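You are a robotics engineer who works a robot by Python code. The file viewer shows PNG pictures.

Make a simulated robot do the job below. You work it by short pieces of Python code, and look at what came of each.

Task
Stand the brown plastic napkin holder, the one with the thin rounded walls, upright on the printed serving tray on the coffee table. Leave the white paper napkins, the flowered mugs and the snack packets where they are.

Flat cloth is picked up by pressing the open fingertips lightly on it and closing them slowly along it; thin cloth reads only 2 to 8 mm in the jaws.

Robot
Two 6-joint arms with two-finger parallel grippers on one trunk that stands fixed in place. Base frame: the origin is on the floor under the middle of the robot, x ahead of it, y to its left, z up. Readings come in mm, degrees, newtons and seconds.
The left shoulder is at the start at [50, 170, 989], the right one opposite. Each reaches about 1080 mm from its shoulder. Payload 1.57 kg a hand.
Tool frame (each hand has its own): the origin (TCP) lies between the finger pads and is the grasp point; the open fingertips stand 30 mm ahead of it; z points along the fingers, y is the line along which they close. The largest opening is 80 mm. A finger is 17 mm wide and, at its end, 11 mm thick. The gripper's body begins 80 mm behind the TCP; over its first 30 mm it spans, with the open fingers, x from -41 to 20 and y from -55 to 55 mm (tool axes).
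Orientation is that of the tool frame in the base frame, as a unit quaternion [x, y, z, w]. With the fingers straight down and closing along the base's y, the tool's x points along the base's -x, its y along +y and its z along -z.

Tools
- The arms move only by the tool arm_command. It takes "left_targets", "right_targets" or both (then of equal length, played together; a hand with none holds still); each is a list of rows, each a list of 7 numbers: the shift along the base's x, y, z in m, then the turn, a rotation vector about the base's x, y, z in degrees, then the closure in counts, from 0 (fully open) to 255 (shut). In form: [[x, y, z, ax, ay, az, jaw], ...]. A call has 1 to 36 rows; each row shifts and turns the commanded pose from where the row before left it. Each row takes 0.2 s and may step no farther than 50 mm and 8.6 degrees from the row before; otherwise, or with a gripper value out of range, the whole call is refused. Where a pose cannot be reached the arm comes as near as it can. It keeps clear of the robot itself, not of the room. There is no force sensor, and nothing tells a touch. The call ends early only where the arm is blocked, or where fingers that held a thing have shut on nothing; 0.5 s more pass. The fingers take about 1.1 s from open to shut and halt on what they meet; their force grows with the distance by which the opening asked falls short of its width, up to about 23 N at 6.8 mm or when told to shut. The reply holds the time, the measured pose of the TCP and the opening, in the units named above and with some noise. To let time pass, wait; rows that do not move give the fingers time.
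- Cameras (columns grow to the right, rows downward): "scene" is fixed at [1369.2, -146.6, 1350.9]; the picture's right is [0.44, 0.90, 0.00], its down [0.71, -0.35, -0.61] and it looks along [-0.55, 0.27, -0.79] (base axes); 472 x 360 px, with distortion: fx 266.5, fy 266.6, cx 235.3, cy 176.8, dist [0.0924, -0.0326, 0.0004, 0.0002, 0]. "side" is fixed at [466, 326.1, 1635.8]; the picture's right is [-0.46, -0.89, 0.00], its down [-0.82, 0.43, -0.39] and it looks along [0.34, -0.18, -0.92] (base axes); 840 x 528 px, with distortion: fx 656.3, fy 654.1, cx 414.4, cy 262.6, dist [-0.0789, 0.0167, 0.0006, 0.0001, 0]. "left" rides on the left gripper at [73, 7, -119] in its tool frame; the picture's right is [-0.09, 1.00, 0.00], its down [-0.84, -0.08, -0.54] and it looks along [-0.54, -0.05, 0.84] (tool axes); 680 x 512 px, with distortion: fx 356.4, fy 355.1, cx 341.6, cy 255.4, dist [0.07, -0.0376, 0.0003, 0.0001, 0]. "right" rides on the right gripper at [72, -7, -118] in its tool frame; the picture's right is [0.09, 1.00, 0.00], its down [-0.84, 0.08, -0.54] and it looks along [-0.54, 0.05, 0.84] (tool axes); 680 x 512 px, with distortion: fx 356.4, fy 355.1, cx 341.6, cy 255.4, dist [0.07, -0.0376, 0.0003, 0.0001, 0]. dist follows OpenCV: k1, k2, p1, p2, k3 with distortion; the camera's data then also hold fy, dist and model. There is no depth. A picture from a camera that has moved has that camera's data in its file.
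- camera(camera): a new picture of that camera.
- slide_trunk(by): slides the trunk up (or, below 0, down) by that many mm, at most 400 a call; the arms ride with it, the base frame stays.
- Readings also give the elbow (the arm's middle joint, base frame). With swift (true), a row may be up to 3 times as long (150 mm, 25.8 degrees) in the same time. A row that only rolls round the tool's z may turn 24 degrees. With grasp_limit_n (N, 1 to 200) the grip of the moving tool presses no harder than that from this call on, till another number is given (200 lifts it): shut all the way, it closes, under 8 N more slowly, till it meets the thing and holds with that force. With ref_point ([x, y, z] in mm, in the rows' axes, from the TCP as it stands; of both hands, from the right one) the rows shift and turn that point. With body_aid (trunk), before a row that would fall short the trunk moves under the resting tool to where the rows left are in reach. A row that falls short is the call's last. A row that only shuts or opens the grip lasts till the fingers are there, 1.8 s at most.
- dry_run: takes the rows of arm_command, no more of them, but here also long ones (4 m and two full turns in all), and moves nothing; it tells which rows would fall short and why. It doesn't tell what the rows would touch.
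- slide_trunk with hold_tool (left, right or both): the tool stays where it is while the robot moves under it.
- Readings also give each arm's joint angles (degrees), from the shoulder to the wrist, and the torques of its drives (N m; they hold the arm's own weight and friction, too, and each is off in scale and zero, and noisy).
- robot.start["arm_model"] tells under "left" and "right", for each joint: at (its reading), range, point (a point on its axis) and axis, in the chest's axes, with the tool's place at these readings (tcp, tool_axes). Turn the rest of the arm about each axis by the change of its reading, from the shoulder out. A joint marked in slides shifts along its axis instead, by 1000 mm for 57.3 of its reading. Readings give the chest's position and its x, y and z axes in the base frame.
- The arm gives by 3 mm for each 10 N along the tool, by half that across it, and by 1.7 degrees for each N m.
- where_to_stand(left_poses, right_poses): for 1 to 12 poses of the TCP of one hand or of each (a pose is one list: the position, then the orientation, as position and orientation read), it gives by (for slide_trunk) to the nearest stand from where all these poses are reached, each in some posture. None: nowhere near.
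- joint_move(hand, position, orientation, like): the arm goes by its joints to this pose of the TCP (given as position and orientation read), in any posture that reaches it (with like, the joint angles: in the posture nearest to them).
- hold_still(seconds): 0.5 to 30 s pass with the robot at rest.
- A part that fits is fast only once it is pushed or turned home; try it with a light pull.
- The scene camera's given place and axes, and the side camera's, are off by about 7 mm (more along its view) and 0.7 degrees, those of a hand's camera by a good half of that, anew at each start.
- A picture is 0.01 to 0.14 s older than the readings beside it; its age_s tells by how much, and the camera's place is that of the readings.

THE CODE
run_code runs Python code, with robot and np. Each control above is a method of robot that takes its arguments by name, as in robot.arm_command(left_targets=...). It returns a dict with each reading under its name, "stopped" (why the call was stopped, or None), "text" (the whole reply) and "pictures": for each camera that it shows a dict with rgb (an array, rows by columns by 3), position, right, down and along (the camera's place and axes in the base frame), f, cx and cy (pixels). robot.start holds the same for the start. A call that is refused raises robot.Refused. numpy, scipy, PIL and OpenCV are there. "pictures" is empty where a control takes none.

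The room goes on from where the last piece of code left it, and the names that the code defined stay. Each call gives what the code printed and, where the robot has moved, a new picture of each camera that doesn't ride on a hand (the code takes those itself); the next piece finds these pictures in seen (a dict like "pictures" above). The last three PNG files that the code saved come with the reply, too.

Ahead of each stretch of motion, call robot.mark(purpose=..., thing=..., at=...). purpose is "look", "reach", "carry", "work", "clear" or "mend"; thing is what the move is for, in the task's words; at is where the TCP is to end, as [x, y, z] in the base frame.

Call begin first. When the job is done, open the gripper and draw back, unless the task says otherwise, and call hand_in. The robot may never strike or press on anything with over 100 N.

Request:
begin()

```text
The code runs in /workdir/runs/start0.
time: 0.0
left_position: [309.4, 588.3, 767.5]
left_orientation: [0.0, 1.0, 0.001, 0.0]
left_grip_width: 79.9
left_joint angles: [58.1, 0.0, 3.1, 2.1, 0.0, -90.0, -58.1]
left_joint torques: [-0.05, -0.14, 0.03, -0.25, -0.02, 0.0, -0.02]
left_elbow: [255.4, 503.1, 986.9]
right_position: [741.6, -138.4, 768.2]
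right_orientation: [0.0, 1.0, -0.001, 0.0]
right_grip_width: 79.8
right_joint angles: [-2.5, 0.0, 7.5, 9.3, 0.0, -90.0, 2.5]
right_joint torques: [0.01, 0.0, 0.28, 0.11, -0.05, -0.03, -0.01]
right_elbow: [641.0, -145.1, 989.9]
trunk travel left (down, up): [-494.0, 476.0]
chest position: [-0.1, 1.7, 988.7]
chest axes: [[1.0, 0.0, -0.0002], [0.0, 1.0, -0.0006], [0.0002, 0.0006, 1.0]]
at 0 s; pictures: scene, side
```

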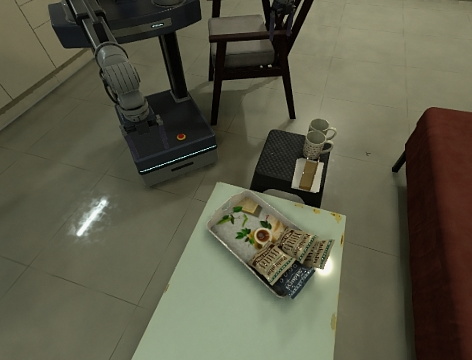

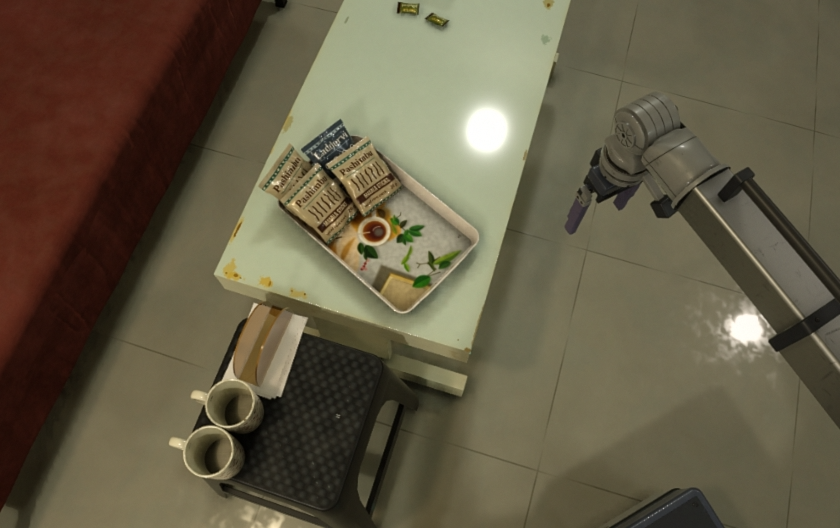

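```python
from PIL import Image
import cv2
S=robot.start
print({k:v for k,v in S.items() if k not in('pictures','text')})
P=S['pictures']
for k,v in P.items(): print(k,{a:b for a,b in v.items() if a!='rgb'})
def crop(p,box,s,name):
    im=Image.fromarray(p['rgb']).crop(box)
    im=im.resize((im.width*s,im.height*s),Image.BICUBIC); im.save(name)
crop(P['side'],(160,270,360,500),5,'a.png')
crop(P['scene'],(270,110,360,215),10,'b.png')
l=robot.camera(camera='left')
print(l['text'])
Image.fromarray(l['pictures']['left']['rgb']).save('c.png')
```

```text
{'stopped': None, 'time': 0.0, 'left_position': [309.4, 588.3, 767.5], 'left_orientation': [0.0, 1.0, 0.001, 0.0], 'left_grip_width': 79.9, 'left_joint angles': [58.1, 0.0, 3.1, 2.1, 0.0, -90.0, -58.1], 'left_joint torques': [-0.05, -0.14, 0.03, -0.25, -0.02, 0.0, -0.02], 'left_elbow': [255.4, 503.1, 986.9], 'right_position': [741.6, -138.4, 768.2], 'right_orientation': [0.0, 1.0, -0.001, 0.0], 'right_grip_width': 79.8, 'right_joint angles': [-2.5, 0.0, 7.5, 9.3, 0.0, -90.0, 2.5], 'right_joint torques': [0.01, 0.0, 0.28, 0.11, -0.05, -0.03, -0.01], 'right_elbow': [641.0, -145.1, 989.9], 'trunk travel left (down, up)': [-494.0, 476.0], 'chest position': [-0.1, 1.7, 988.7], 'chest axes': [[1.0, 0.0, -0.0002], [0.0, 1.0, -0.0006], [0.0002, 0.0006, 1.0]], 'arm_model': {'left': {'at': [58.06, 0.0, 3.15, 2.09, 0.0, -90.0, -58.06], 'range': [[-107.0, 107.0], [0.0, 0.0], [0.0, 14.0], [0.0, 14.0], [-164.0, 164.0], [-115.0, 115.0], [-172.0, 172.0]], 'point': [[49.8, 169.5, -109.2], [49.8, 169.4, 0.8], [226.9, 453.6, 1.0], [256.8, 501.5, 1.1], [256.8, 501.5, 1.1], [309.7, 586.4, 1.1], [309.7, 586.4, -63.9]], 'axis': [[-0.0002, -0.0006, 1.0], [0.0, 0.0, 0.0], [0.529, 0.8486, 0.0007], [0.529, 0.8486, 0.0007], [-0.529, -0.8486, -0.0007],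 [0.8486, -0.529, -0.0002], [-0.0002, -0.0006, 1.0]], 'slides': [False, False, True, True, False, False, False], 'tcp': [309.7, 586.5, -218.9], 'tool_axes': [[-1.0, 0.0, -0.0002], [0.0, 1.0, 0.0006], [0.0002, 0.0006, -1.0]]}, 'right': {'at': [-2.53, 0.0, 7.52, 9.27, 0.0, -90.0, 2.53], 'range': [[-107.0, 107.0], [0.0, 0.0], [0.0, 14.0], [0.0, 14.0], [-164.0, 164.0], [-115.0, 115.0], [-172.0, 172.0]], 'point': [[49.8, -170.5, -109.4], [49.8, -170.6, 0.6], [460.5, -152.4, 0.7], [642.1, -144.4, 0.8], [642.1, -144.4, 0.8], [742.0, -140.0, 0.8], [742.0, -139.9, -64.2]], 'axis': [[0.0002, 0.0006, -1.0], [0.0, 0.0, 0.0], [0.999, 0.0442, 0.0003], [0.999, 0.0442, 0.0003], [0.999, 0.0442, 0.0003], [0.0442, -0.999, -0.0005], [0.0002, 0.0005, -1.0]], 'slides': [False, False, True, True, False, False, False], 'tcp': [742.1, -139.9, -219.2], 'tool_axes': [[-1.0, -0.0001, -0.0002], [0.0, 1.0, 0.0005], [0.0002, 0.0005, -1.0]]}}}
scene {'position': array([1369.2, -146.6, 1350.9]), 'right': array([0.4377, 0.8991, 0.    ]), 'down': array([ 0.7091, -0.3452, -0.6148]), 'along': array([-0.5528,  0.2691, -0.7886]), 'f': 266.5, 'cx': 235.3, 'cy': 176.8, 'fy': 266.6, 'dist': array([ 0.0924, -0.0326,  0.0004,  0.0002,  0.    ]), 'model': 'radial', 'age_s': 0.07}
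right {'position': array([ 670.3, -146. ,  886.7]), 'right': array([-0.0922,  0.9957, -0.0026]), 'down': array([0.8376, 0.079 , 0.5407]), 'along': array([ 0.5385,  0.0477, -0.8413]), 'f': 356.4, 'cx': 341.6, 'cy': 255.4, 'fy': 355.1, 'dist': array([ 0.07  , -0.0376,  0.0003,  0.0001,  0.    ]), 'model': 'radial', 'age_s': 0.076}
left {'position': array([237.6, 594.9, 885. ]), 'right': array([ 0.0915,  0.9958, -0.    ]), 'down': array([ 0.8378, -0.077 ,  0.5406]), 'along': array([ 0.5383, -0.0495, -0.8413]), 'f': 356.4, 'cx': 341.6, 'cy': 255.4, 'fy': 355.1, 'dist': array([ 0.07  , -0.0376,  0.0003,  0.0001,  0.    ]), 'model': 'radial', 'age_s': 0.102}
side {'position': array([ 466. ,  326.1, 1635.8]), 'right': array([-0.4645, -0.8856,  0.    ]), 'down': array([-0.8166,  0.4283, -0.3868]), 'along': array([ 0.3426, -0.1797, -0.9222]), 'f': 656.3, 'cx': 414.4, 'cy': 262.6, 'fy': 654.1, 'dist': array([-0.0789,  0.0167,  0.0006,  0.0001,  0.    ]), 'model': 'radial', 'age_s': 0.075}
taken
at 0 s; pictures: a.png, b.png, c.png
```

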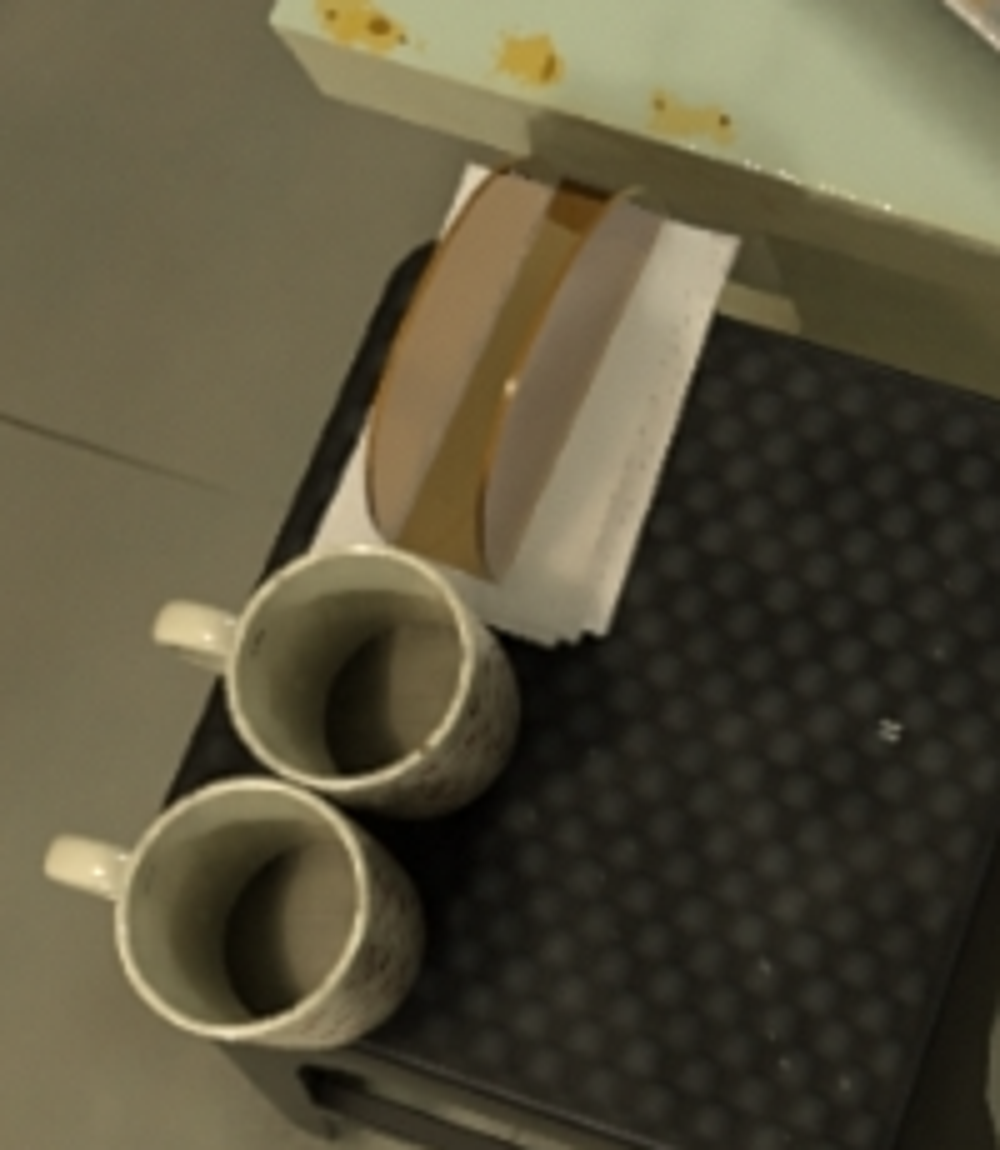

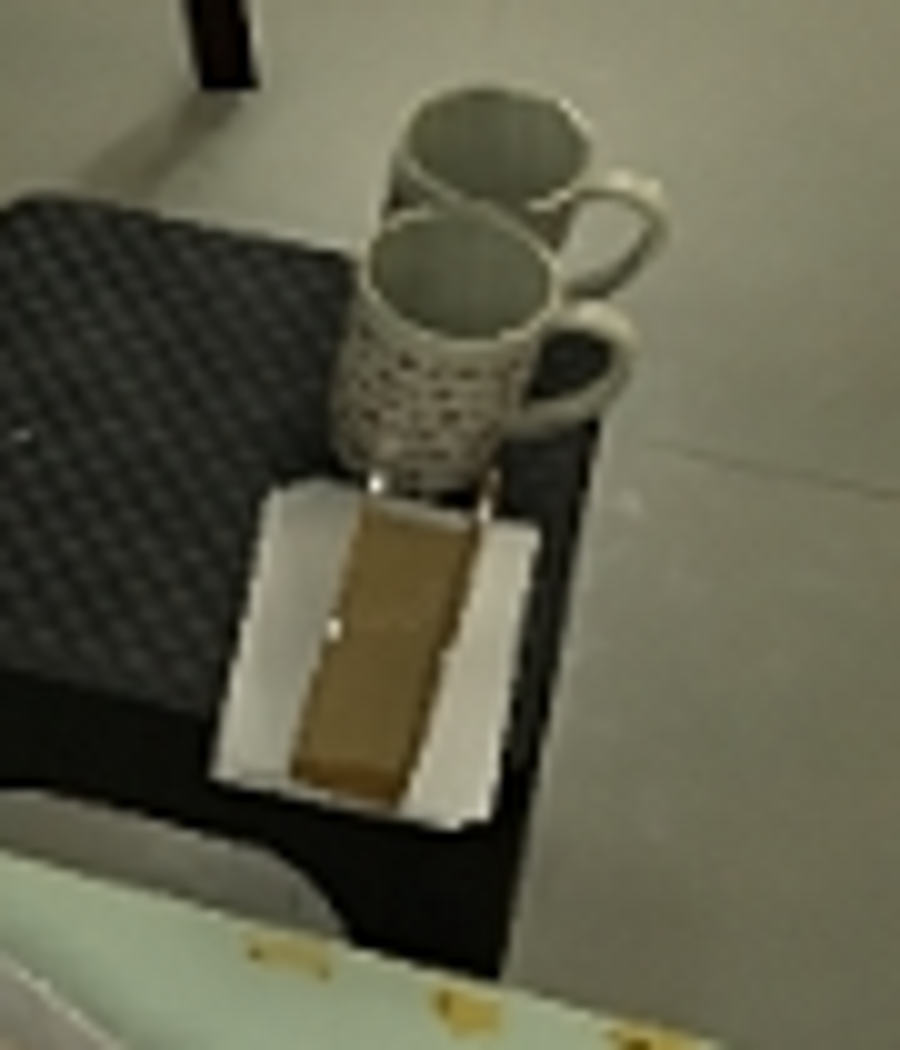

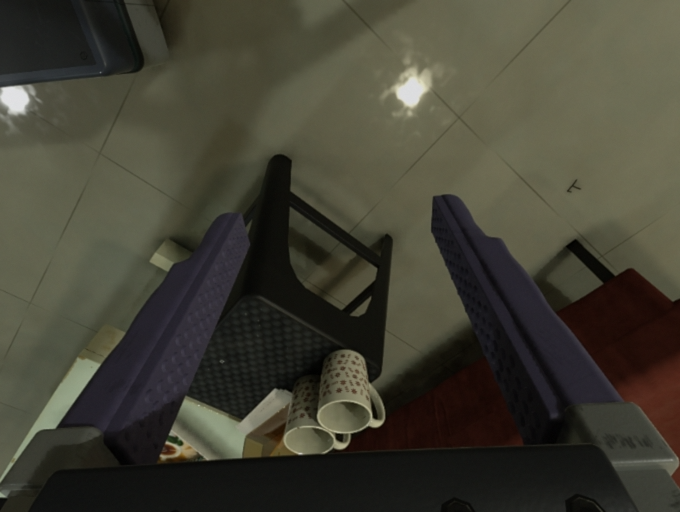

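```python
def KM(p): return np.array([[p['f'],0,p['cx']],[0,p['fy'],p['cy']],[0,0,1.]])
def RM(p): return np.array([p['right'],p['down'],p['along']])
def ray(p,uv):
    n=cv2.undistortPoints(np.array([[uv]],float),KM(p),np.array(p['dist']))[0,0]
    d=RM(p).T@np.array([n[0],n[1],1]); return np.array(p['position'],float),d/np.linalg.norm(d)
def proj(p,X):
    X=np.atleast_2d(np.array(X,float)); c=(X-p['position'])@RM(p).T
    return cv2.projectPoints(c,np.zeros(3),np.zeros(3),KM(p),np.array(p['dist']))[0][:,0]
def onz(p,uv,z):
    o,d=ray(p,uv); return o+d*(z-o[2])/d[2]
def tri(*obs):
    A=np.zeros((3,3));b=np.zeros(3);R=[]
    for p,uv in obs:
        o,d=ray(p,uv);M=np.eye(3)-np.outer(d,d);A+=M;b+=M@o;R.append((o,M))
    X=np.linalg.solve(A,b); return X.round(1),[round(float(np.linalg.norm(M@(X-o))),1) for o,M in R]
sd,sc=P['side'],P['scene']
A=lambda x,y:(160+(x+.5)/5-.5,270+(y+.5)/5-.5)
B=lambda x,y:(270+(x+.5)/10-.5,110+(y+.5)/10-.5)
print('mug1 rim',tri((sd,A(350,668)),(sc,B(460,272))))
print('mug2 rim',tri((sd,A(242,908)),(sc,B(497,150))))
print('napkin corner',tri((sd,A(740,238)),(sc,B(212,777))))
print('napkin corner2',tri((sd,A(606,632)),(sc,B(272,490))))
print('holder base near right',tri((sd,A(498,583)),(sc,B(365,512))))
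print('holder base far right',tri((sd,A(665,220)),(sc,B(292,780))))
print('table corner',tri((sd,(215,274)),(sc,(346,215))))
print('table corner2',tri((sd,(470,349)),(sc,(217,182))))
crop(sd,(240,100,500,330),4,'a.png')
crop(sc,(195,175,355,310),6,'b.png')
crop(P['left'],(200,330,400,470),5,'c.png')
```

```text
mug1 rim (array([781.6, 503.2, 576.4]), [3.9, 3.9])
mug2 rim (array([726.5, 562.8, 575.3]), [3.8, 3.8])
napkin corner (array([896.1, 329.9, 468.7]), [3.6, 3.6])
napkin corner2 (array([781.2, 433.5, 476.4]), [4.3, 4.3])
holder base near right (array([813.2, 459.5, 481.5]), [3.2, 3.2])
holder base far right (array([914.1, 353. , 475. ]), [4.9, 4.9])
table corner (array([1079.4,  460.2,  435.8]), [7.9, 7.9])
table corner2 (array([710. ,  82.6, 425.6]), [3.2, 3.2])
at 0 s; pictures: a.png, b.png, c.png
```

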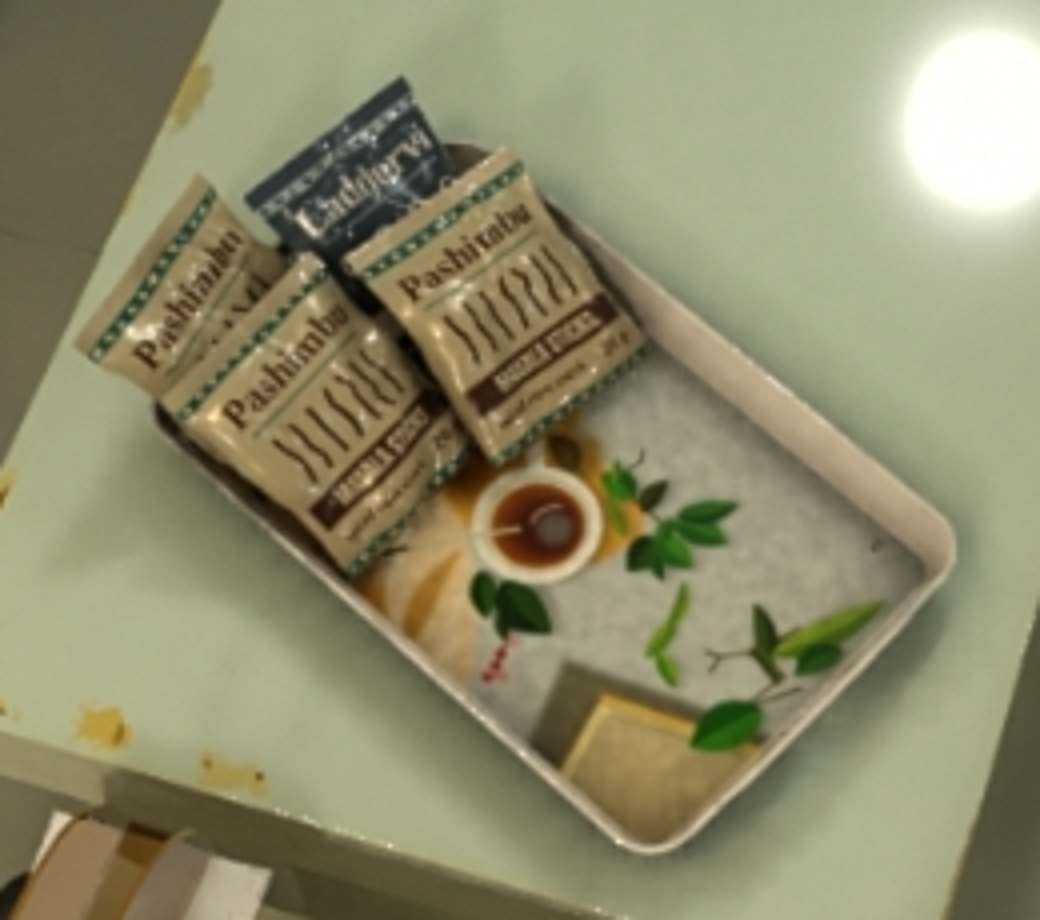

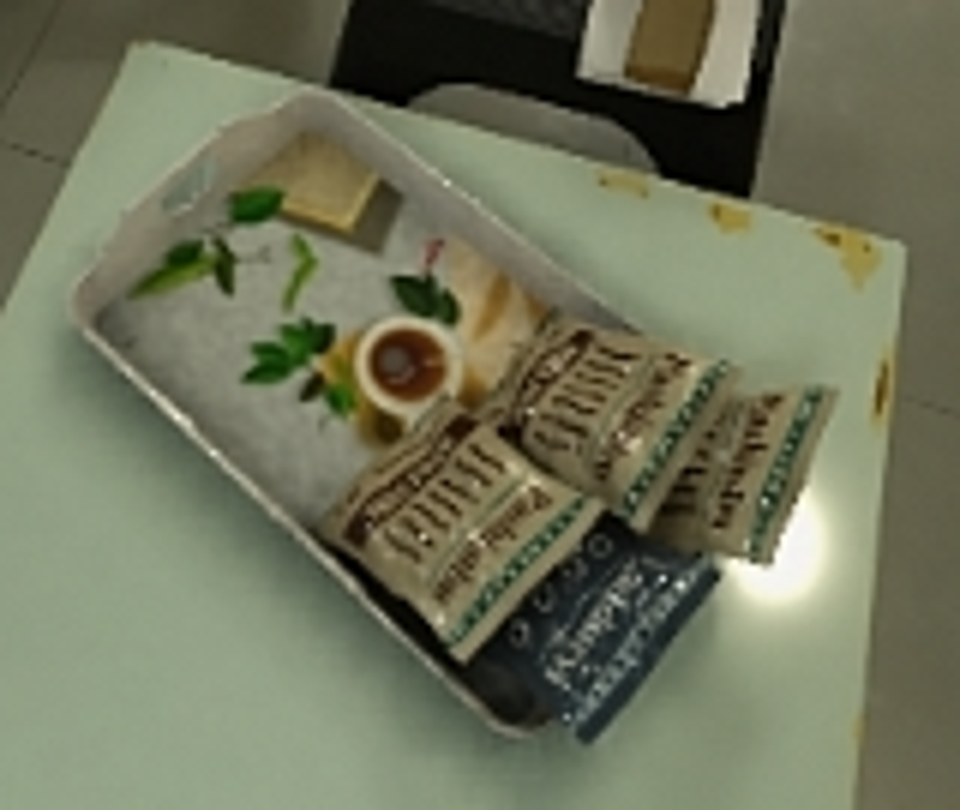

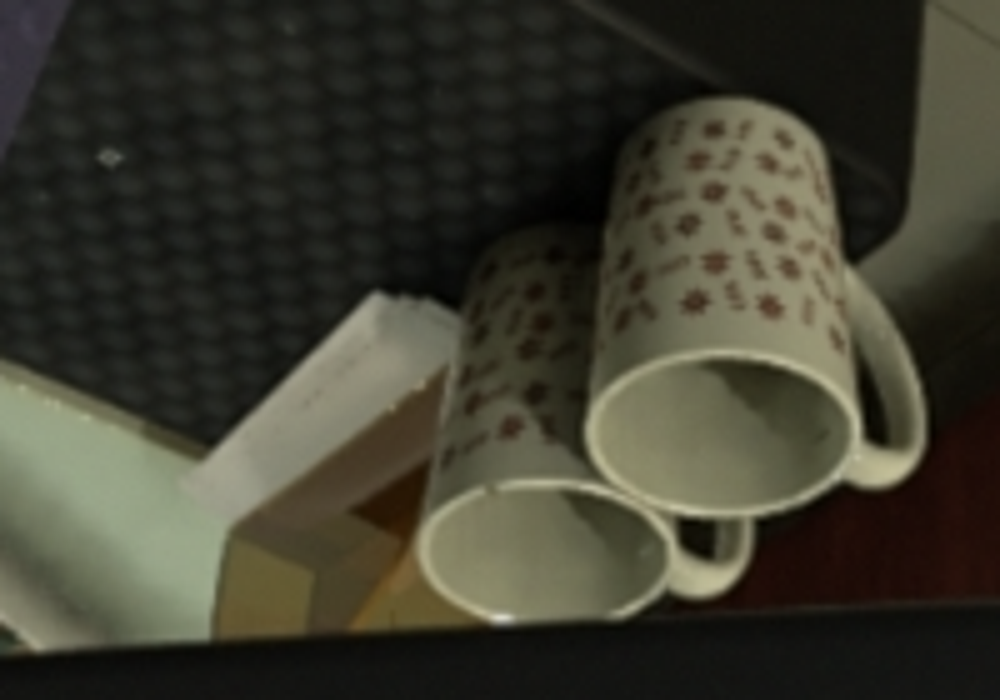

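```python
A2=lambda x,y:(240+(x+.5)/4-.5,100+(y+.5)/4-.5)
B2=lambda x,y:(195+(x+.5)/6-.5,175+(y+.5)/6-.5)
C=lambda x,y:(200+(x+.5)/5-.5,330+(y+.5)/5-.5)
lf=P['left']
for n,a,b in [('cup',(537,525),(407,365)),('leaf',(727,725),(255,205)),('bookcorner',(604,697),(352,232)),('leaftip',(884,603),(128,297)),('berries',(497,662),(433,252)),
  ('rim c1',(645,853),(318,88)),('rim c2',(953,548),(72,305)),('pk1 corner',(497,463),(447,397)),('pk1 c2',(650,352),(322,530)),('pk2 c',(352,577),(548,315))]:
    print(n,tri((sd,A2(*a)),(sc,B2(*b))))
print('mug2',tri((sd,A(242,908)),(sc,B(497,150)),(lf,C(722,433))),tri((sd,A(242,908)),(lf,C(722,433))))
print('mug1',tri((sd,A(350,668)),(sc,B(460,272)),(lf,C(548,555))),tri((sd,A(350,668)),(lf,C(548,555))))
print('mark',tri((sd,A(889,730)),(sc,B(20,435)),(lf,C(110,157))),tri((sd,A(889,730)),(lf,C(110,157))))
print('nap',tri((sd,A(740,238)),(sc,B(212,777)),(lf,C(182,485))))
print('nap2',tri((sd,A(606,632)),(sc,B(272,490)),(lf,C(378,292))))
print('hb',tri((sd,A(665,220)),(sc,B(292,780)),(lf,C(232,528))))
for n,a in [('nr',(498,583)),('fr',(665,220)),('nl',(395,545)),('fl',(560,185))]: print(n,onz(sd,A(*a),478).round(1))
for n,a in [('nr',(365,512)),('fr',(292,780)),('nl',(478,535)),('fl',(400,808))]: print(n,onz(sc,B(*a),478).round(1))
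def onplane(p,uv,X0,n):
    o,d=ray(p,uv); return o+d*((X0-o)@n)/(d@n)
p0=onz(sd,A(498,583),478);p1=onz(sd,A(665,220),478);u=(p1-p0)/np.linalg.norm(p1-p0);n=np.array([-u[1],u[0],0])
print(u,n)
for a in [(484,560),(480,510),(490,450),(511,385),(545,300),(580,240),(615,200),(638,190)]:
    X=onplane(sd,A(*a),p0,n);print(a,X.round(0),round((X-p0)@u))
try:
    r=robot.dry_run(left_targets=[[0.5,-0.15,0,0,0,-46,0],[0,0,-0.1,0,0,0,0]]);print(r['text'])
except Exception as e: print(e)
```

```text
cup (array([1015.6,  134.3,  431.1]), [3.0, 3.0])
leaf (array([873. , 100. , 433.2]), [2.5, 2.5])
bookcorner (array([916.6, 147.8, 429.6]), [4.4, 4.4])
leaftip (array([896. ,  -1.8, 428.5]), [2.4, 2.4])
berries (array([955.6, 186.6, 435.4]), [3.8, 3.8])
rim c1 (array([824.4, 170.6, 462.1]), [3.3, 3.3])
rim c2 (array([897.8, -39.6, 452.8]), [3.0, 3.0])
pk1 corner (array([1049.6,  140. ,  446.9]), [3.8, 3.8])
pk1 c2 (array([1081.1,   38.2,  427.4]), [5.0, 5.0])
pk2 c (array([1028.3,  229.3,  439.4]), [1.5, 1.5])
mug2 (array([724.7, 560.5, 571.3]), [0.5, 8.1, 8.3]) (array([725. , 557.5, 566.8]), [4.0, 4.0])
mug1 (array([779.7, 501.1, 572.2]), [0.9, 8.0, 7.9]) (array([780.4, 497.8, 567.6]), [3.7, 3.7])
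mark (array([700.4, 354.5, 470.7]), [2.0, 4.8, 6.5]) (array([700.2, 352. , 468.8]), [4.1, 4.1])
nap (array([894.5, 328.4, 465.5]), [1.7, 6.3, 5.4])
nap2 (array([779. , 431.4, 472.6]), [1.5, 8.0, 7.4])
hb (array([912.2, 349.5, 474. ]), [0.9, 9.0, 8.1])
nr [812.3 457.1 478. ]
fr [910.  348.8 478. ]
nl [842.2 484.9 478. ]
fl [940.9 378.2 478. ]
nr [812.1 465.1 478. ]
fr [917.6 355.9 478. ]
nl [844.1 500.4 478. ]
fl [947.5 386.3 478. ]
[ 0.66946803 -0.74284087  0.        ] [0.74284087 0.66946803 0.        ]
(484, 560) [814. 455. 505.] 2
(480, 510) [822. 446. 534.] 14
(490, 450) [834. 433. 552.] 32
(511, 385) [848. 417. 562.] 53
(545, 300) [868. 395. 567.] 84
(580, 240) [885. 376. 561.] 109
(615, 200) [900. 360. 544.] 130
(638, 190) [907. 352. 524.] 142
left hand would fall short: row 2 (row 2: the arm can't take that pose from this posture; short by 100.0 mm and 0.0 degrees; the last pose is in reach with the trunk moved by -100.0 mm; with body_aid the robot looks for a place from which the rows are in reach)
at 0 s; pictures: scene, side
```

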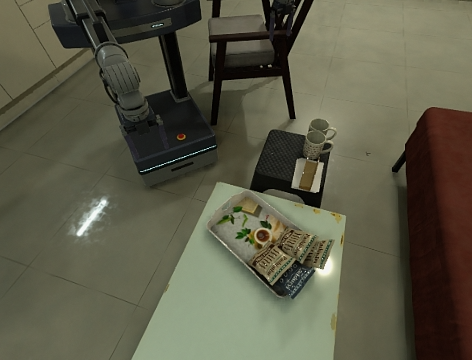

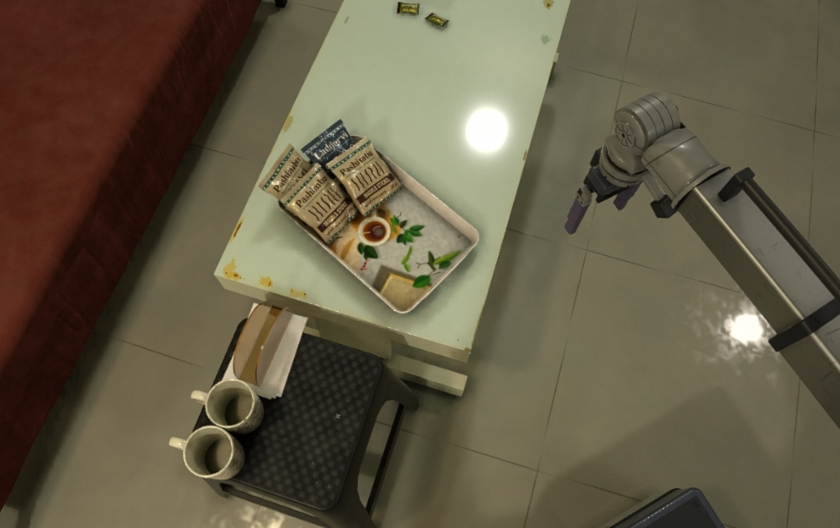

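```python
crop(sc,(30,0,330,200),4,'a.png')
Image.fromarray(P['right']['rgb']).save('b.png')
for uv in [(293,118),(213,124),(211,80)]: print(onz(sc,uv,0).round())
for z in (600,650,700): print(z,onz(sc,(210,38),z).round(),onz(sc,(270,35),z).round())
for z in (800,850,880): print(z,onz(sc,(200,17),z).round(),onz(sc,(62,45),z).round())
print(proj(sc,[[50,170,880],[50,-170,880],[309,588,767],[-109,384,450],[-109,384,650]]))
print(robot.dry_run(left_targets=[[0.5676,-0.1713,0,0,0,-48,0],[0.053,-0.325,0,0,0,-22,0]])['text'])
print(robot.dry_run(left_targets=[[0.5676,-0.1713,0,0,0,-48,0],[0.073,-0.32,0,0,0,-22,0]])['text'])
print(robot.dry_run(left_targets=[[0.5676,-0.1713,-0.02,0,0,-48,0]])['text'])
```

```text
[101. 964.   0.]
[-107.  384.    0.]
[-645.  595.    0.]
600 [-139.  424.  600.] [-17. 755. 600.]
650 [-39. 386. 650.] [ 75. 695. 650.]
700 [ 62. 348. 700.] [168. 635. 700.]
800 [ 59. 307. 800.] [  82. -288.  800.]
850 [178. 266. 850.] [ 199. -275.  850.]
880 [250. 241. 880.] [ 269. -267.  880.]
[[167.19997776   1.04298599]
 [ 83.02710891  14.47166643]
 [278.40096956  34.99757475]
 [207.79433581  67.09014376]
 [204.66270383  32.40239655]]
left hand would fall short: row 2 (row 2: joint 2 at its end (1 is at the shoulder); short by 248.0 mm and 17.0 degrees; no clear posture reaches the last pose from here; with body_aid the robot looks for a place from which the rows are in reach)
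left hand would fall short: row 2 (row 2: joint 2 at its end (1 is at the shoulder); short by 247.0 mm and 17.0 degrees; no clear posture reaches the last pose from here; with body_aid the robot looks for a place from which the rows are in reach)
left hand would fall short: row 1 (row 1: the arm can't take that pose from this posture; short by 497.0 mm and 40.0 degrees; no clear posture reaches the last pose from here; with body_aid the robot looks for a place from which the rows are in reach)
at 0 s; pictures: scene, side, a.png, b.png
```

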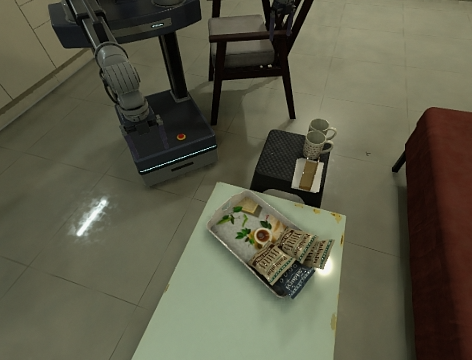

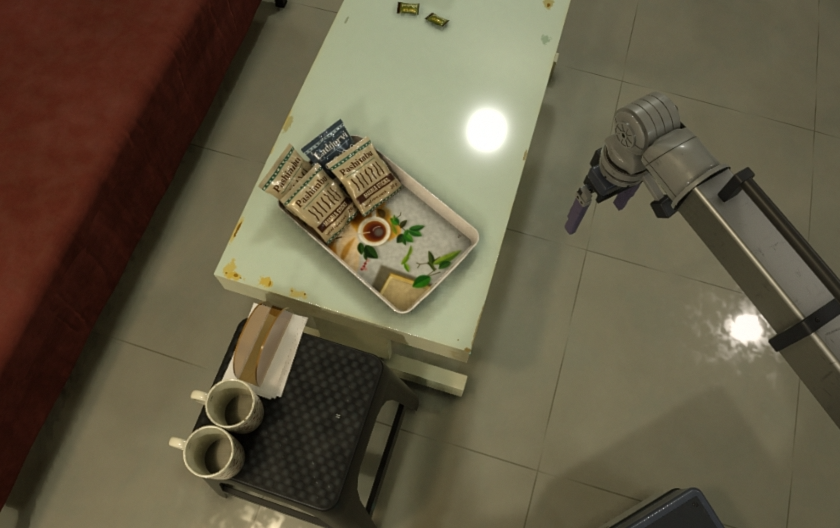

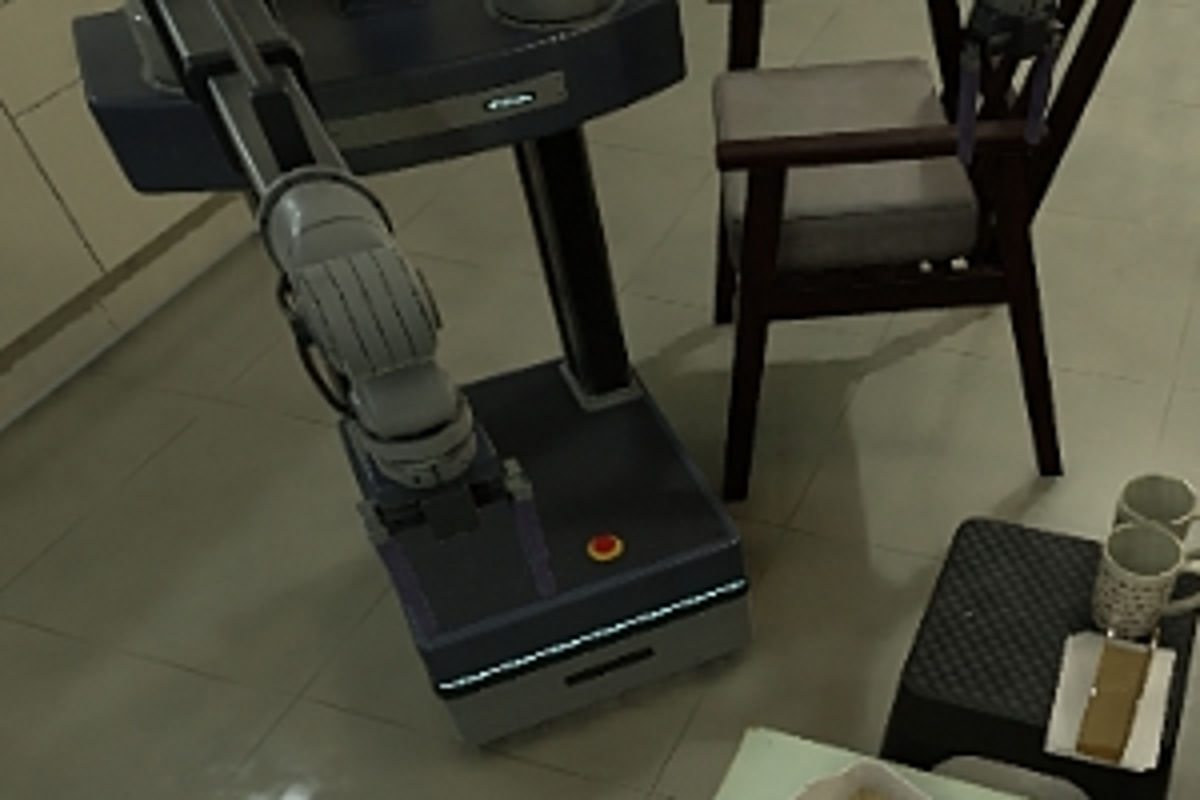

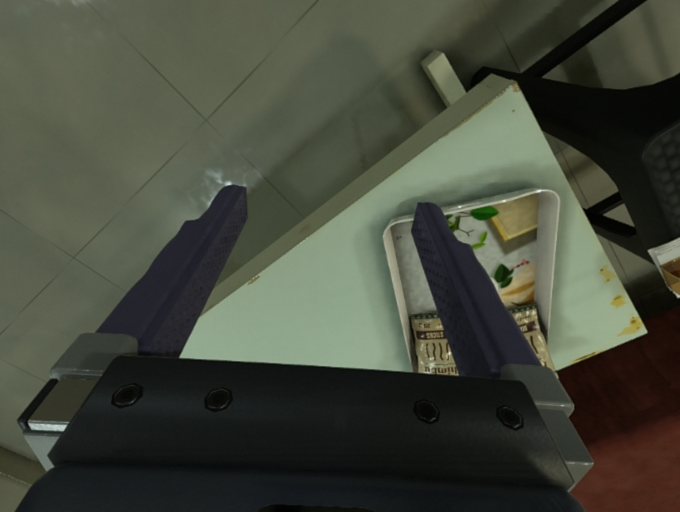

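```python
from scipy.spatial.transform import Rotation as Rot
def quat(yaw): return (Rot.from_euler('z',yaw,degrees=True)*Rot.from_quat([0,1,0,0])).as_quat().tolist()
for dz in (0,0.0002,0.0005,-0.0002,-0.0005):
    print(dz,robot.dry_run(left_targets=[[0.5676,-0.1713,0,0,0,-48,0],[0.04,-0.325,dz,0,0,-22,0]])['text'])
for pose in ([877,417,540]+quat(-48),[915,90,495]+quat(-70),[930,92,495]+quat(-70),[950,97,495]+quat(-70)):
    print(pose[:3],robot.where_to_stand(left_poses=[pose])['text'])
```

```text
0 left hand would fall short: row 2 (row 2: joint 2 at its end (1 is at the shoulder); short by 246.0 mm and 17.0 degrees; no clear posture reaches the last pose from here; with body_aid the robot looks for a place from which the rows are in reach)
0.0002 left hand would fall short: row 2 (row 2: joint 2 at its end (1 is at the shoulder); short by 246.0 mm and 17.0 degrees; no clear posture reaches the last pose from here; with body_aid the robot looks for a place from which the rows are in reach)
0.0005 left hand would fall short: row 2 (row 2: joint 2 at its end (1 is at the shoulder); short by 246.0 mm and 17.0 degrees; no clear posture reaches the last pose from here; with body_aid the robot looks for a place from which the rows are in reach)
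-0.0002 left hand would fall short: row 2 (row 2: joint 2 at its end (1 is at the shoulder); short by 246.0 mm and 17.0 degrees; no clear posture reaches the last pose from here; with body_aid the robot looks for a place from which the rows are in reach)
-0.0005 left hand would fall short: row 2 (row 2: joint 2 at its end (1 is at the shoulder); short by 246.0 mm and 17.0 degrees; no clear posture reaches the last pose from here; with body_aid the robot looks for a place from which the rows are in reach)
[877, 417, 540] by: None
[915, 90, 495] by: None
[930, 92, 495] by: None
[950, 97, 495] by: None
at 0 s; pictures: scene, side
```

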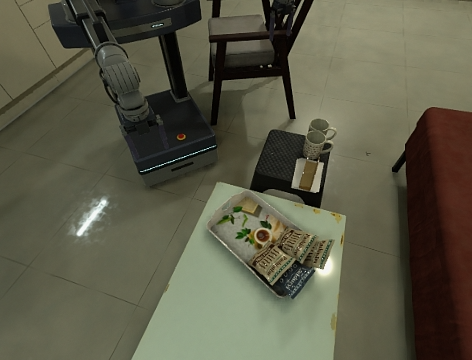

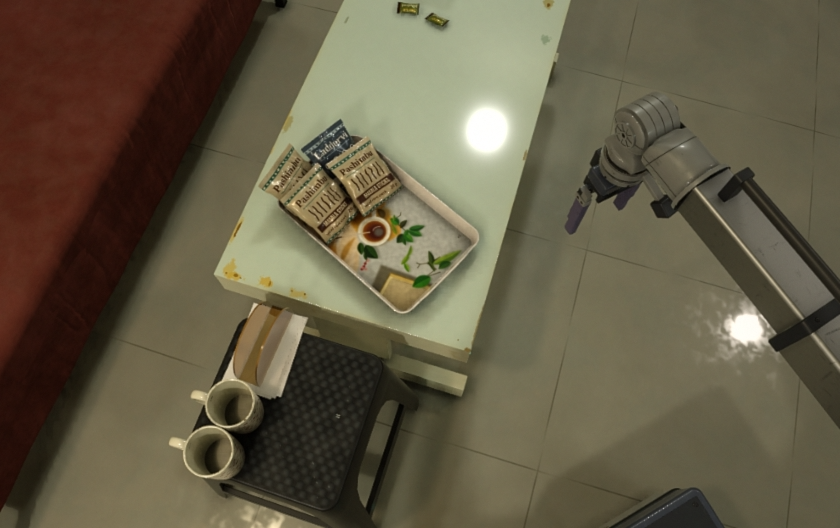

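```python
for pose in ([877,417,767.5]+quat(-48),[877,417,517.5]+quat(-48),[877,417,567.5]+quat(-48),[915,90,517.5]+quat(-70),[930,92,517.5]+quat(-70),[950,97,517.5]+quat(-70),[800,200,517.5]+quat(-70),[800,200,540]+quat(-70)):
    print(pose[:3],robot.where_to_stand(left_poses=[pose])['text'])
p0=np.array(S['left_position'])
def dr(pts):
    rows=[];p=p0;y=0
    for q in pts:
        rows.append(list((np.array(q[:3])-p)/1000)+[0,0,q[3]-y,0]);p=np.array(q[:3]);y=q[3]
    print(pts,robot.dry_run(left_targets=rows)['text'])
z=767.5
dr([[877,417,z,-48]])
dr([[915,90,z,-70]])
dr([[915,90,z,0]])
dr([[800,100,z,-70]])
dr([[877,417,z,-48],[915,90,z,-48]])
dr([[877,417,z,-48],[850,250,z,-60],[915,90,z,-70]])
dr([[877,417,z,-48],[877,417,z-5,-48]])
dr([[877,417,z,-48],[877,417,z+5,-48]])
dr([[877,417,z,-48],[877,417,z-20,-48]])
```

```text
[877, 417, 767.5] by: None
[877, 417, 517.5] by: None
[877, 417, 567.5] by: None
[915, 90, 517.5] by: None
[930, 92, 517.5] by: None
[950, 97, 517.5] by: None
[800, 200, 517.5] by: None
[800, 200, 540] by: None
[[877, 417, 767.5, -48]] every row is in reach
[[915, 90, 767.5, -70]] left hand would fall short: row 1 (row 1: the arm can't take that pose from this posture; short by 111.0 mm and 10.0 degrees; no clear posture reaches the last pose from here; with body_aid the robot looks for a place from which the rows are in reach)
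[[915, 90, 767.5, 0]] left hand would fall short: row 1 (row 1: the arm can't take that pose from this posture; short by 111.0 mm and 0.0 degrees; no clear posture reaches the last pose from here; with body_aid the robot looks for a place from which the rows are in reach)
[[800, 100, 767.5, -70]] left hand would fall short: row 1 (row 1: the arm can't take that pose from this posture; short by 13.0 mm and 1.0 degrees; another posture of the arm reaches the last pose; with body_aid the robot looks for a place from which the rows are in reach)
[[877, 417, 767.5, -48], [915, 90, 767.5, -48]] left hand would fall short: row 2 (row 2: joint 2 at its end (1 is at the shoulder); short by 248.0 mm and 0.0 degrees; no clear posture reaches the last pose from here; with body_aid the robot looks for a place from which the rows are in reach)
[[877, 417, 767.5, -48], [850, 250, 767.5, -60], [915, 90, 767.5, -70]] left hand would fall short: row 2, 3 (row 2: the arm is stretched; short by 96.0 mm and 7.0 degrees; no clear posture reaches the last pose from here; with body_aid the robot looks for a place from which the rows are in reach)
[[877, 417, 767.5, -48], [877, 417, 762.5, -48]] left hand would fall short: row 2 (row 2: joint 2 at its end (1 is at the shoulder); short by 5.0 mm and 0.0 degrees; no clear posture reaches the last pose from here; with body_aid the robot looks for a place from which the rows are in reach)
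[[877, 417, 767.5, -48], [877, 417, 772.5, -48]] left hand would fall short: row 2 (row 2: joint 2 at its end (1 is at the shoulder); short by 5.0 mm and 0.0 degrees; no clear posture reaches the last pose from here; with body_aid the robot looks for a place from which the rows are in reach)
[[877, 417, 767.5, -48], [877, 417, 747.5, -48]] left hand would fall short: row 2 (row 2: joint 2 at its end (1 is at the shoulder); short by 19.0 mm and 0.0 degrees; no clear posture reaches the last pose from here; with body_aid the robot looks for a place from which the rows are in reach)
at 0 s; pictures: scene, side
```

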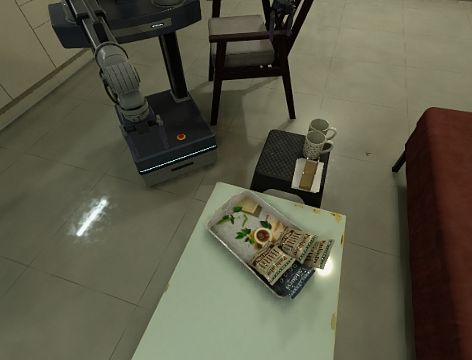

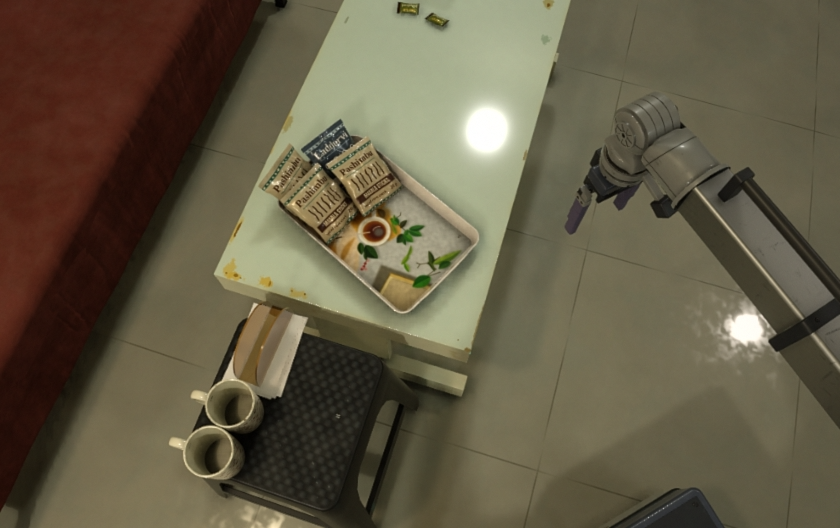

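```python
def rows_for(pts,step,p=None,y=0,jaw=0):
    p=p0 if p is None else p; rows=[]
    for q in pts:
        d=np.array(q[:3])-p; n=max(1,int(np.ceil(np.linalg.norm(d)/step)))
        rows+= [list(d/1000/n)+[0,0,(q[3]-y)/n,jaw]]*n; p=np.array(q[:3],float);y=q[3]
    return rows
for pts in ([[915,90,z,-70]],[[800,100,z,-70]],[[877,417,z,-48],[915,90,z,-70]]):
    for st in (48,30):
        R=rows_for(pts,st);print(pts,st,len(R),robot.dry_run(left_targets=R)['text'])
print('--- right aside')
for tgt in ([915,90],[900,90],[930,92],[800,100]):
    L=[[0.5676,-0.1713,0,0,0,-48,0],[(tgt[0]-877)/1000,(tgt[1]-417)/1000,0,0,0,-22,0]]
    Rr=[[-0.2,-0.2,0,0,0,0,0],[0,0,0,0,0,0,0]]
    print(tgt,robot.dry_run(left_targets=L,right_targets=Rr)['text'])
print('--- radial')
for ang in (58,30,16,5,0,-5):
    a=np.radians(ang)
    q=[50+950*np.cos(a),171+950*np.sin(a),z,0]; m=[50+600*np.cos(a),171+600*np.sin(a),z,0]
    rows=rows_for([m,q],1000);print(ang,robot.dry_run(left_targets=rows)['text'])
```

```text
[[915, 90, 767.5, -70]] 48 17 left hand would fall short: row 14 (row 14: the arm can't take that pose from this posture; short by 12.0 mm and 1.0 degrees; no clear posture reaches the last pose from here; with body_aid the robot looks for a place from which the rows are in reach)
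[[915, 90, 767.5, -70]] 30 27 left hand would fall short: row 16 (row 16: the arm can't take that pose from this posture; short by 19.0 mm and 2.0 degrees; no clear posture reaches the last pose from here; with body_aid the robot looks for a place from which the rows are in reach)
[[800, 100, 767.5, -70]] 48 15 left hand would fall short: row 14 (row 14: the arm can't take that pose from this posture; short by 12.0 mm and 1.0 degrees; another posture of the arm reaches the last pose; with body_aid the robot looks for a place from which the rows are in reach)
[[800, 100, 767.5, -70]] 30 24 left hand would fall short: row 16 (row 16: the arm can't take that pose from this posture; short by 19.0 mm and 2.0 degrees; another posture of the arm reaches the last pose; with body_aid the robot looks for a place from which the rows are in reach)
[[877, 417, 767.5, -48], [915, 90, 767.5, -70]] 48 20 left hand would fall short: row 14 (row 14: joint 2 at its end (1 is at the shoulder); short by 13.0 mm and 1.0 degrees; no clear posture reaches the last pose from here; with body_aid the robot looks for a place from which the rows are in reach)
[[877, 417, 767.5, -48], [915, 90, 767.5, -70]] 30 31 left hand would fall short: row 16, 28 (row 16: the arm can't take that pose from this posture; short by 20.0 mm and 2.0 degrees; no clear posture reaches the last pose from here; with body_aid the robot looks for a place from which the rows are in reach)
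--- right aside
[915, 90] left hand would fall short: row 2 (row 2: joint 2 at its end (1 is at the shoulder); short by 248.0 mm and 17.0 degrees; no clear posture reaches the last pose from here; with body_aid the robot looks for a place from which the rows are in reach)
[900, 90] left hand would fall short: row 2 (row 2: the arm is stretched; short by 247.0 mm and 17.0 degrees; another posture of the arm reaches the last pose; with body_aid the robot looks for a place from which the rows are in reach)
[930, 92] left hand would fall short: row 2 (row 2: joint 2 at its end (1 is at the shoulder); short by 248.0 mm and 17.0 degrees; no clear posture reaches the last pose from here; with body_aid the robot looks for a place from which the rows are in reach)
[800, 100] left hand would fall short: row 2 (row 2: the arm is stretched; short by 245.0 mm and 17.0 degrees; another posture of the arm reaches the last pose; with body_aid the robot looks for a place from which the rows are in reach)
--- radial
58 left hand would fall short: row 2 (row 2: joint 2, 3 at its end (1 is at the shoulder); short by 77.0 mm and 0.0 degrees; no clear posture reaches the last pose from here; with body_aid the robot looks for a place from which the rows are in reach)
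30 left hand would fall short: row 2 (row 2: joint 2, 3 at its end (1 is at the shoulder); short by 77.0 mm and 0.0 degrees; no clear posture reaches the last pose from here; with body_aid the robot looks for a place from which the rows are in reach)
16 left hand would fall short: row 2 (row 2: the arm is stretched; short by 125.0 mm and 0.0 degrees; no clear posture reaches the last pose from here; with body_aid the robot looks for a place from which the rows are in reach)
5 left hand would fall short: row 2 (row 2: the arm can't take that pose from this posture; short by 186.0 mm and 0.0 degrees; no clear posture reaches the last pose from here; with body_aid the robot looks for a place from which the rows are in reach)
0 left hand would fall short: row 2 (row 2: the arm can't take that pose from this posture; short by 213.0 mm and 0.0 degrees; no clear posture reaches the last pose from here; with body_aid the robot looks for a place from which the rows are in reach)
-5 left hand would fall short: row 2 (row 2: the arm can't take that pose from this posture; short by 274.0 mm and 0.0 degrees; no clear posture reaches the last pose from here; with body_aid the robot looks for a place from which the rows are in reach)
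at 0 s; pictures: scene, side
```

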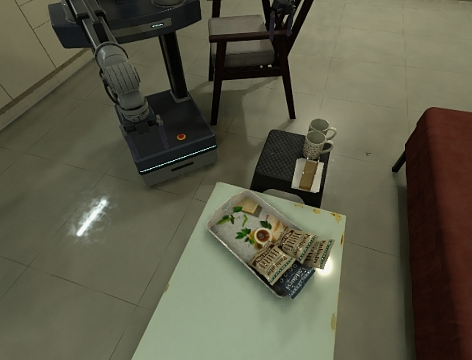

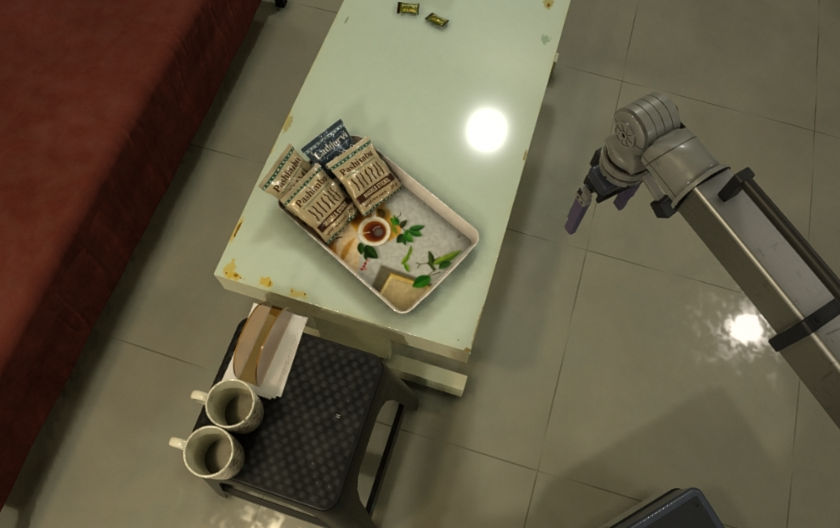

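```python
def prof(d,yaw,jaw,w):
    w=np.array(w,float);w/=w.sum()
    return [[d[0]*k/1000,d[1]*k/1000,d[2]*k/1000,0,0,yaw*k,jaw] for k in w]
d=np.array([877,418,767.5])-p0
rows=prof(d,-47.5,0,[.45,.85]+[1]*10+[.75,.35])
print(max(np.linalg.norm(r[:3]) for r in rows))
t=robot.dry_run(left_targets=rows)['text'];print(t)
if 'every row' in t:
    robot.mark(purpose='reach',thing='brown plastic napkin holder',at=[877,418,540])
    r=robot.arm_command(left_targets=rows);print(r['text'])
    L1=robot.camera(camera='left')['pictures']['left']
    crop(L1,(0,0,680,512),2,'a.png')
```

```text
0.04779012457363747
every row is in reach
time: 3.5
left_position: [877.5, 417.2, 767.3]
left_orientation: [0.403, 0.915, -0.001, -0.002]
left_grip_width: 79.9
left_joint angles: [16.6, 0.0, 13.6, 13.0, 0.0, -90.2, -64.1]
left_joint torques: [0.43, -0.13, -0.14, -0.18, 0.05, 0.11, -0.01]
left_elbow: [782.3, 385.2, 987.9]
right_position: [742.6, -138.6, 767.7]
right_orientation: [0.0, 1.0, -0.001, -0.001]
right_grip_width: 79.8
right_joint angles: [-2.5, 0.0, 7.5, 9.3, 0.0, -90.0, 2.5]
right_joint torques: [0.15, -0.01, 0.03, -0.04, -0.02, -0.03, -0.01]
right_elbow: [641.0, -145.1, 989.9]
left joints allow a turn about the tool's z of: [100.0, -230.0]
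trunk travel left (down, up): [-494.0, 476.0]
chest position: [1.4, 0.3, 989.1]
chest axes: [[1.0, -0.0001, -0.0009], [0.0001, 1.0, -0.0004], [0.0009, 0.0004, 1.0]]
at 3 s; pictures: scene, side, a.png
```

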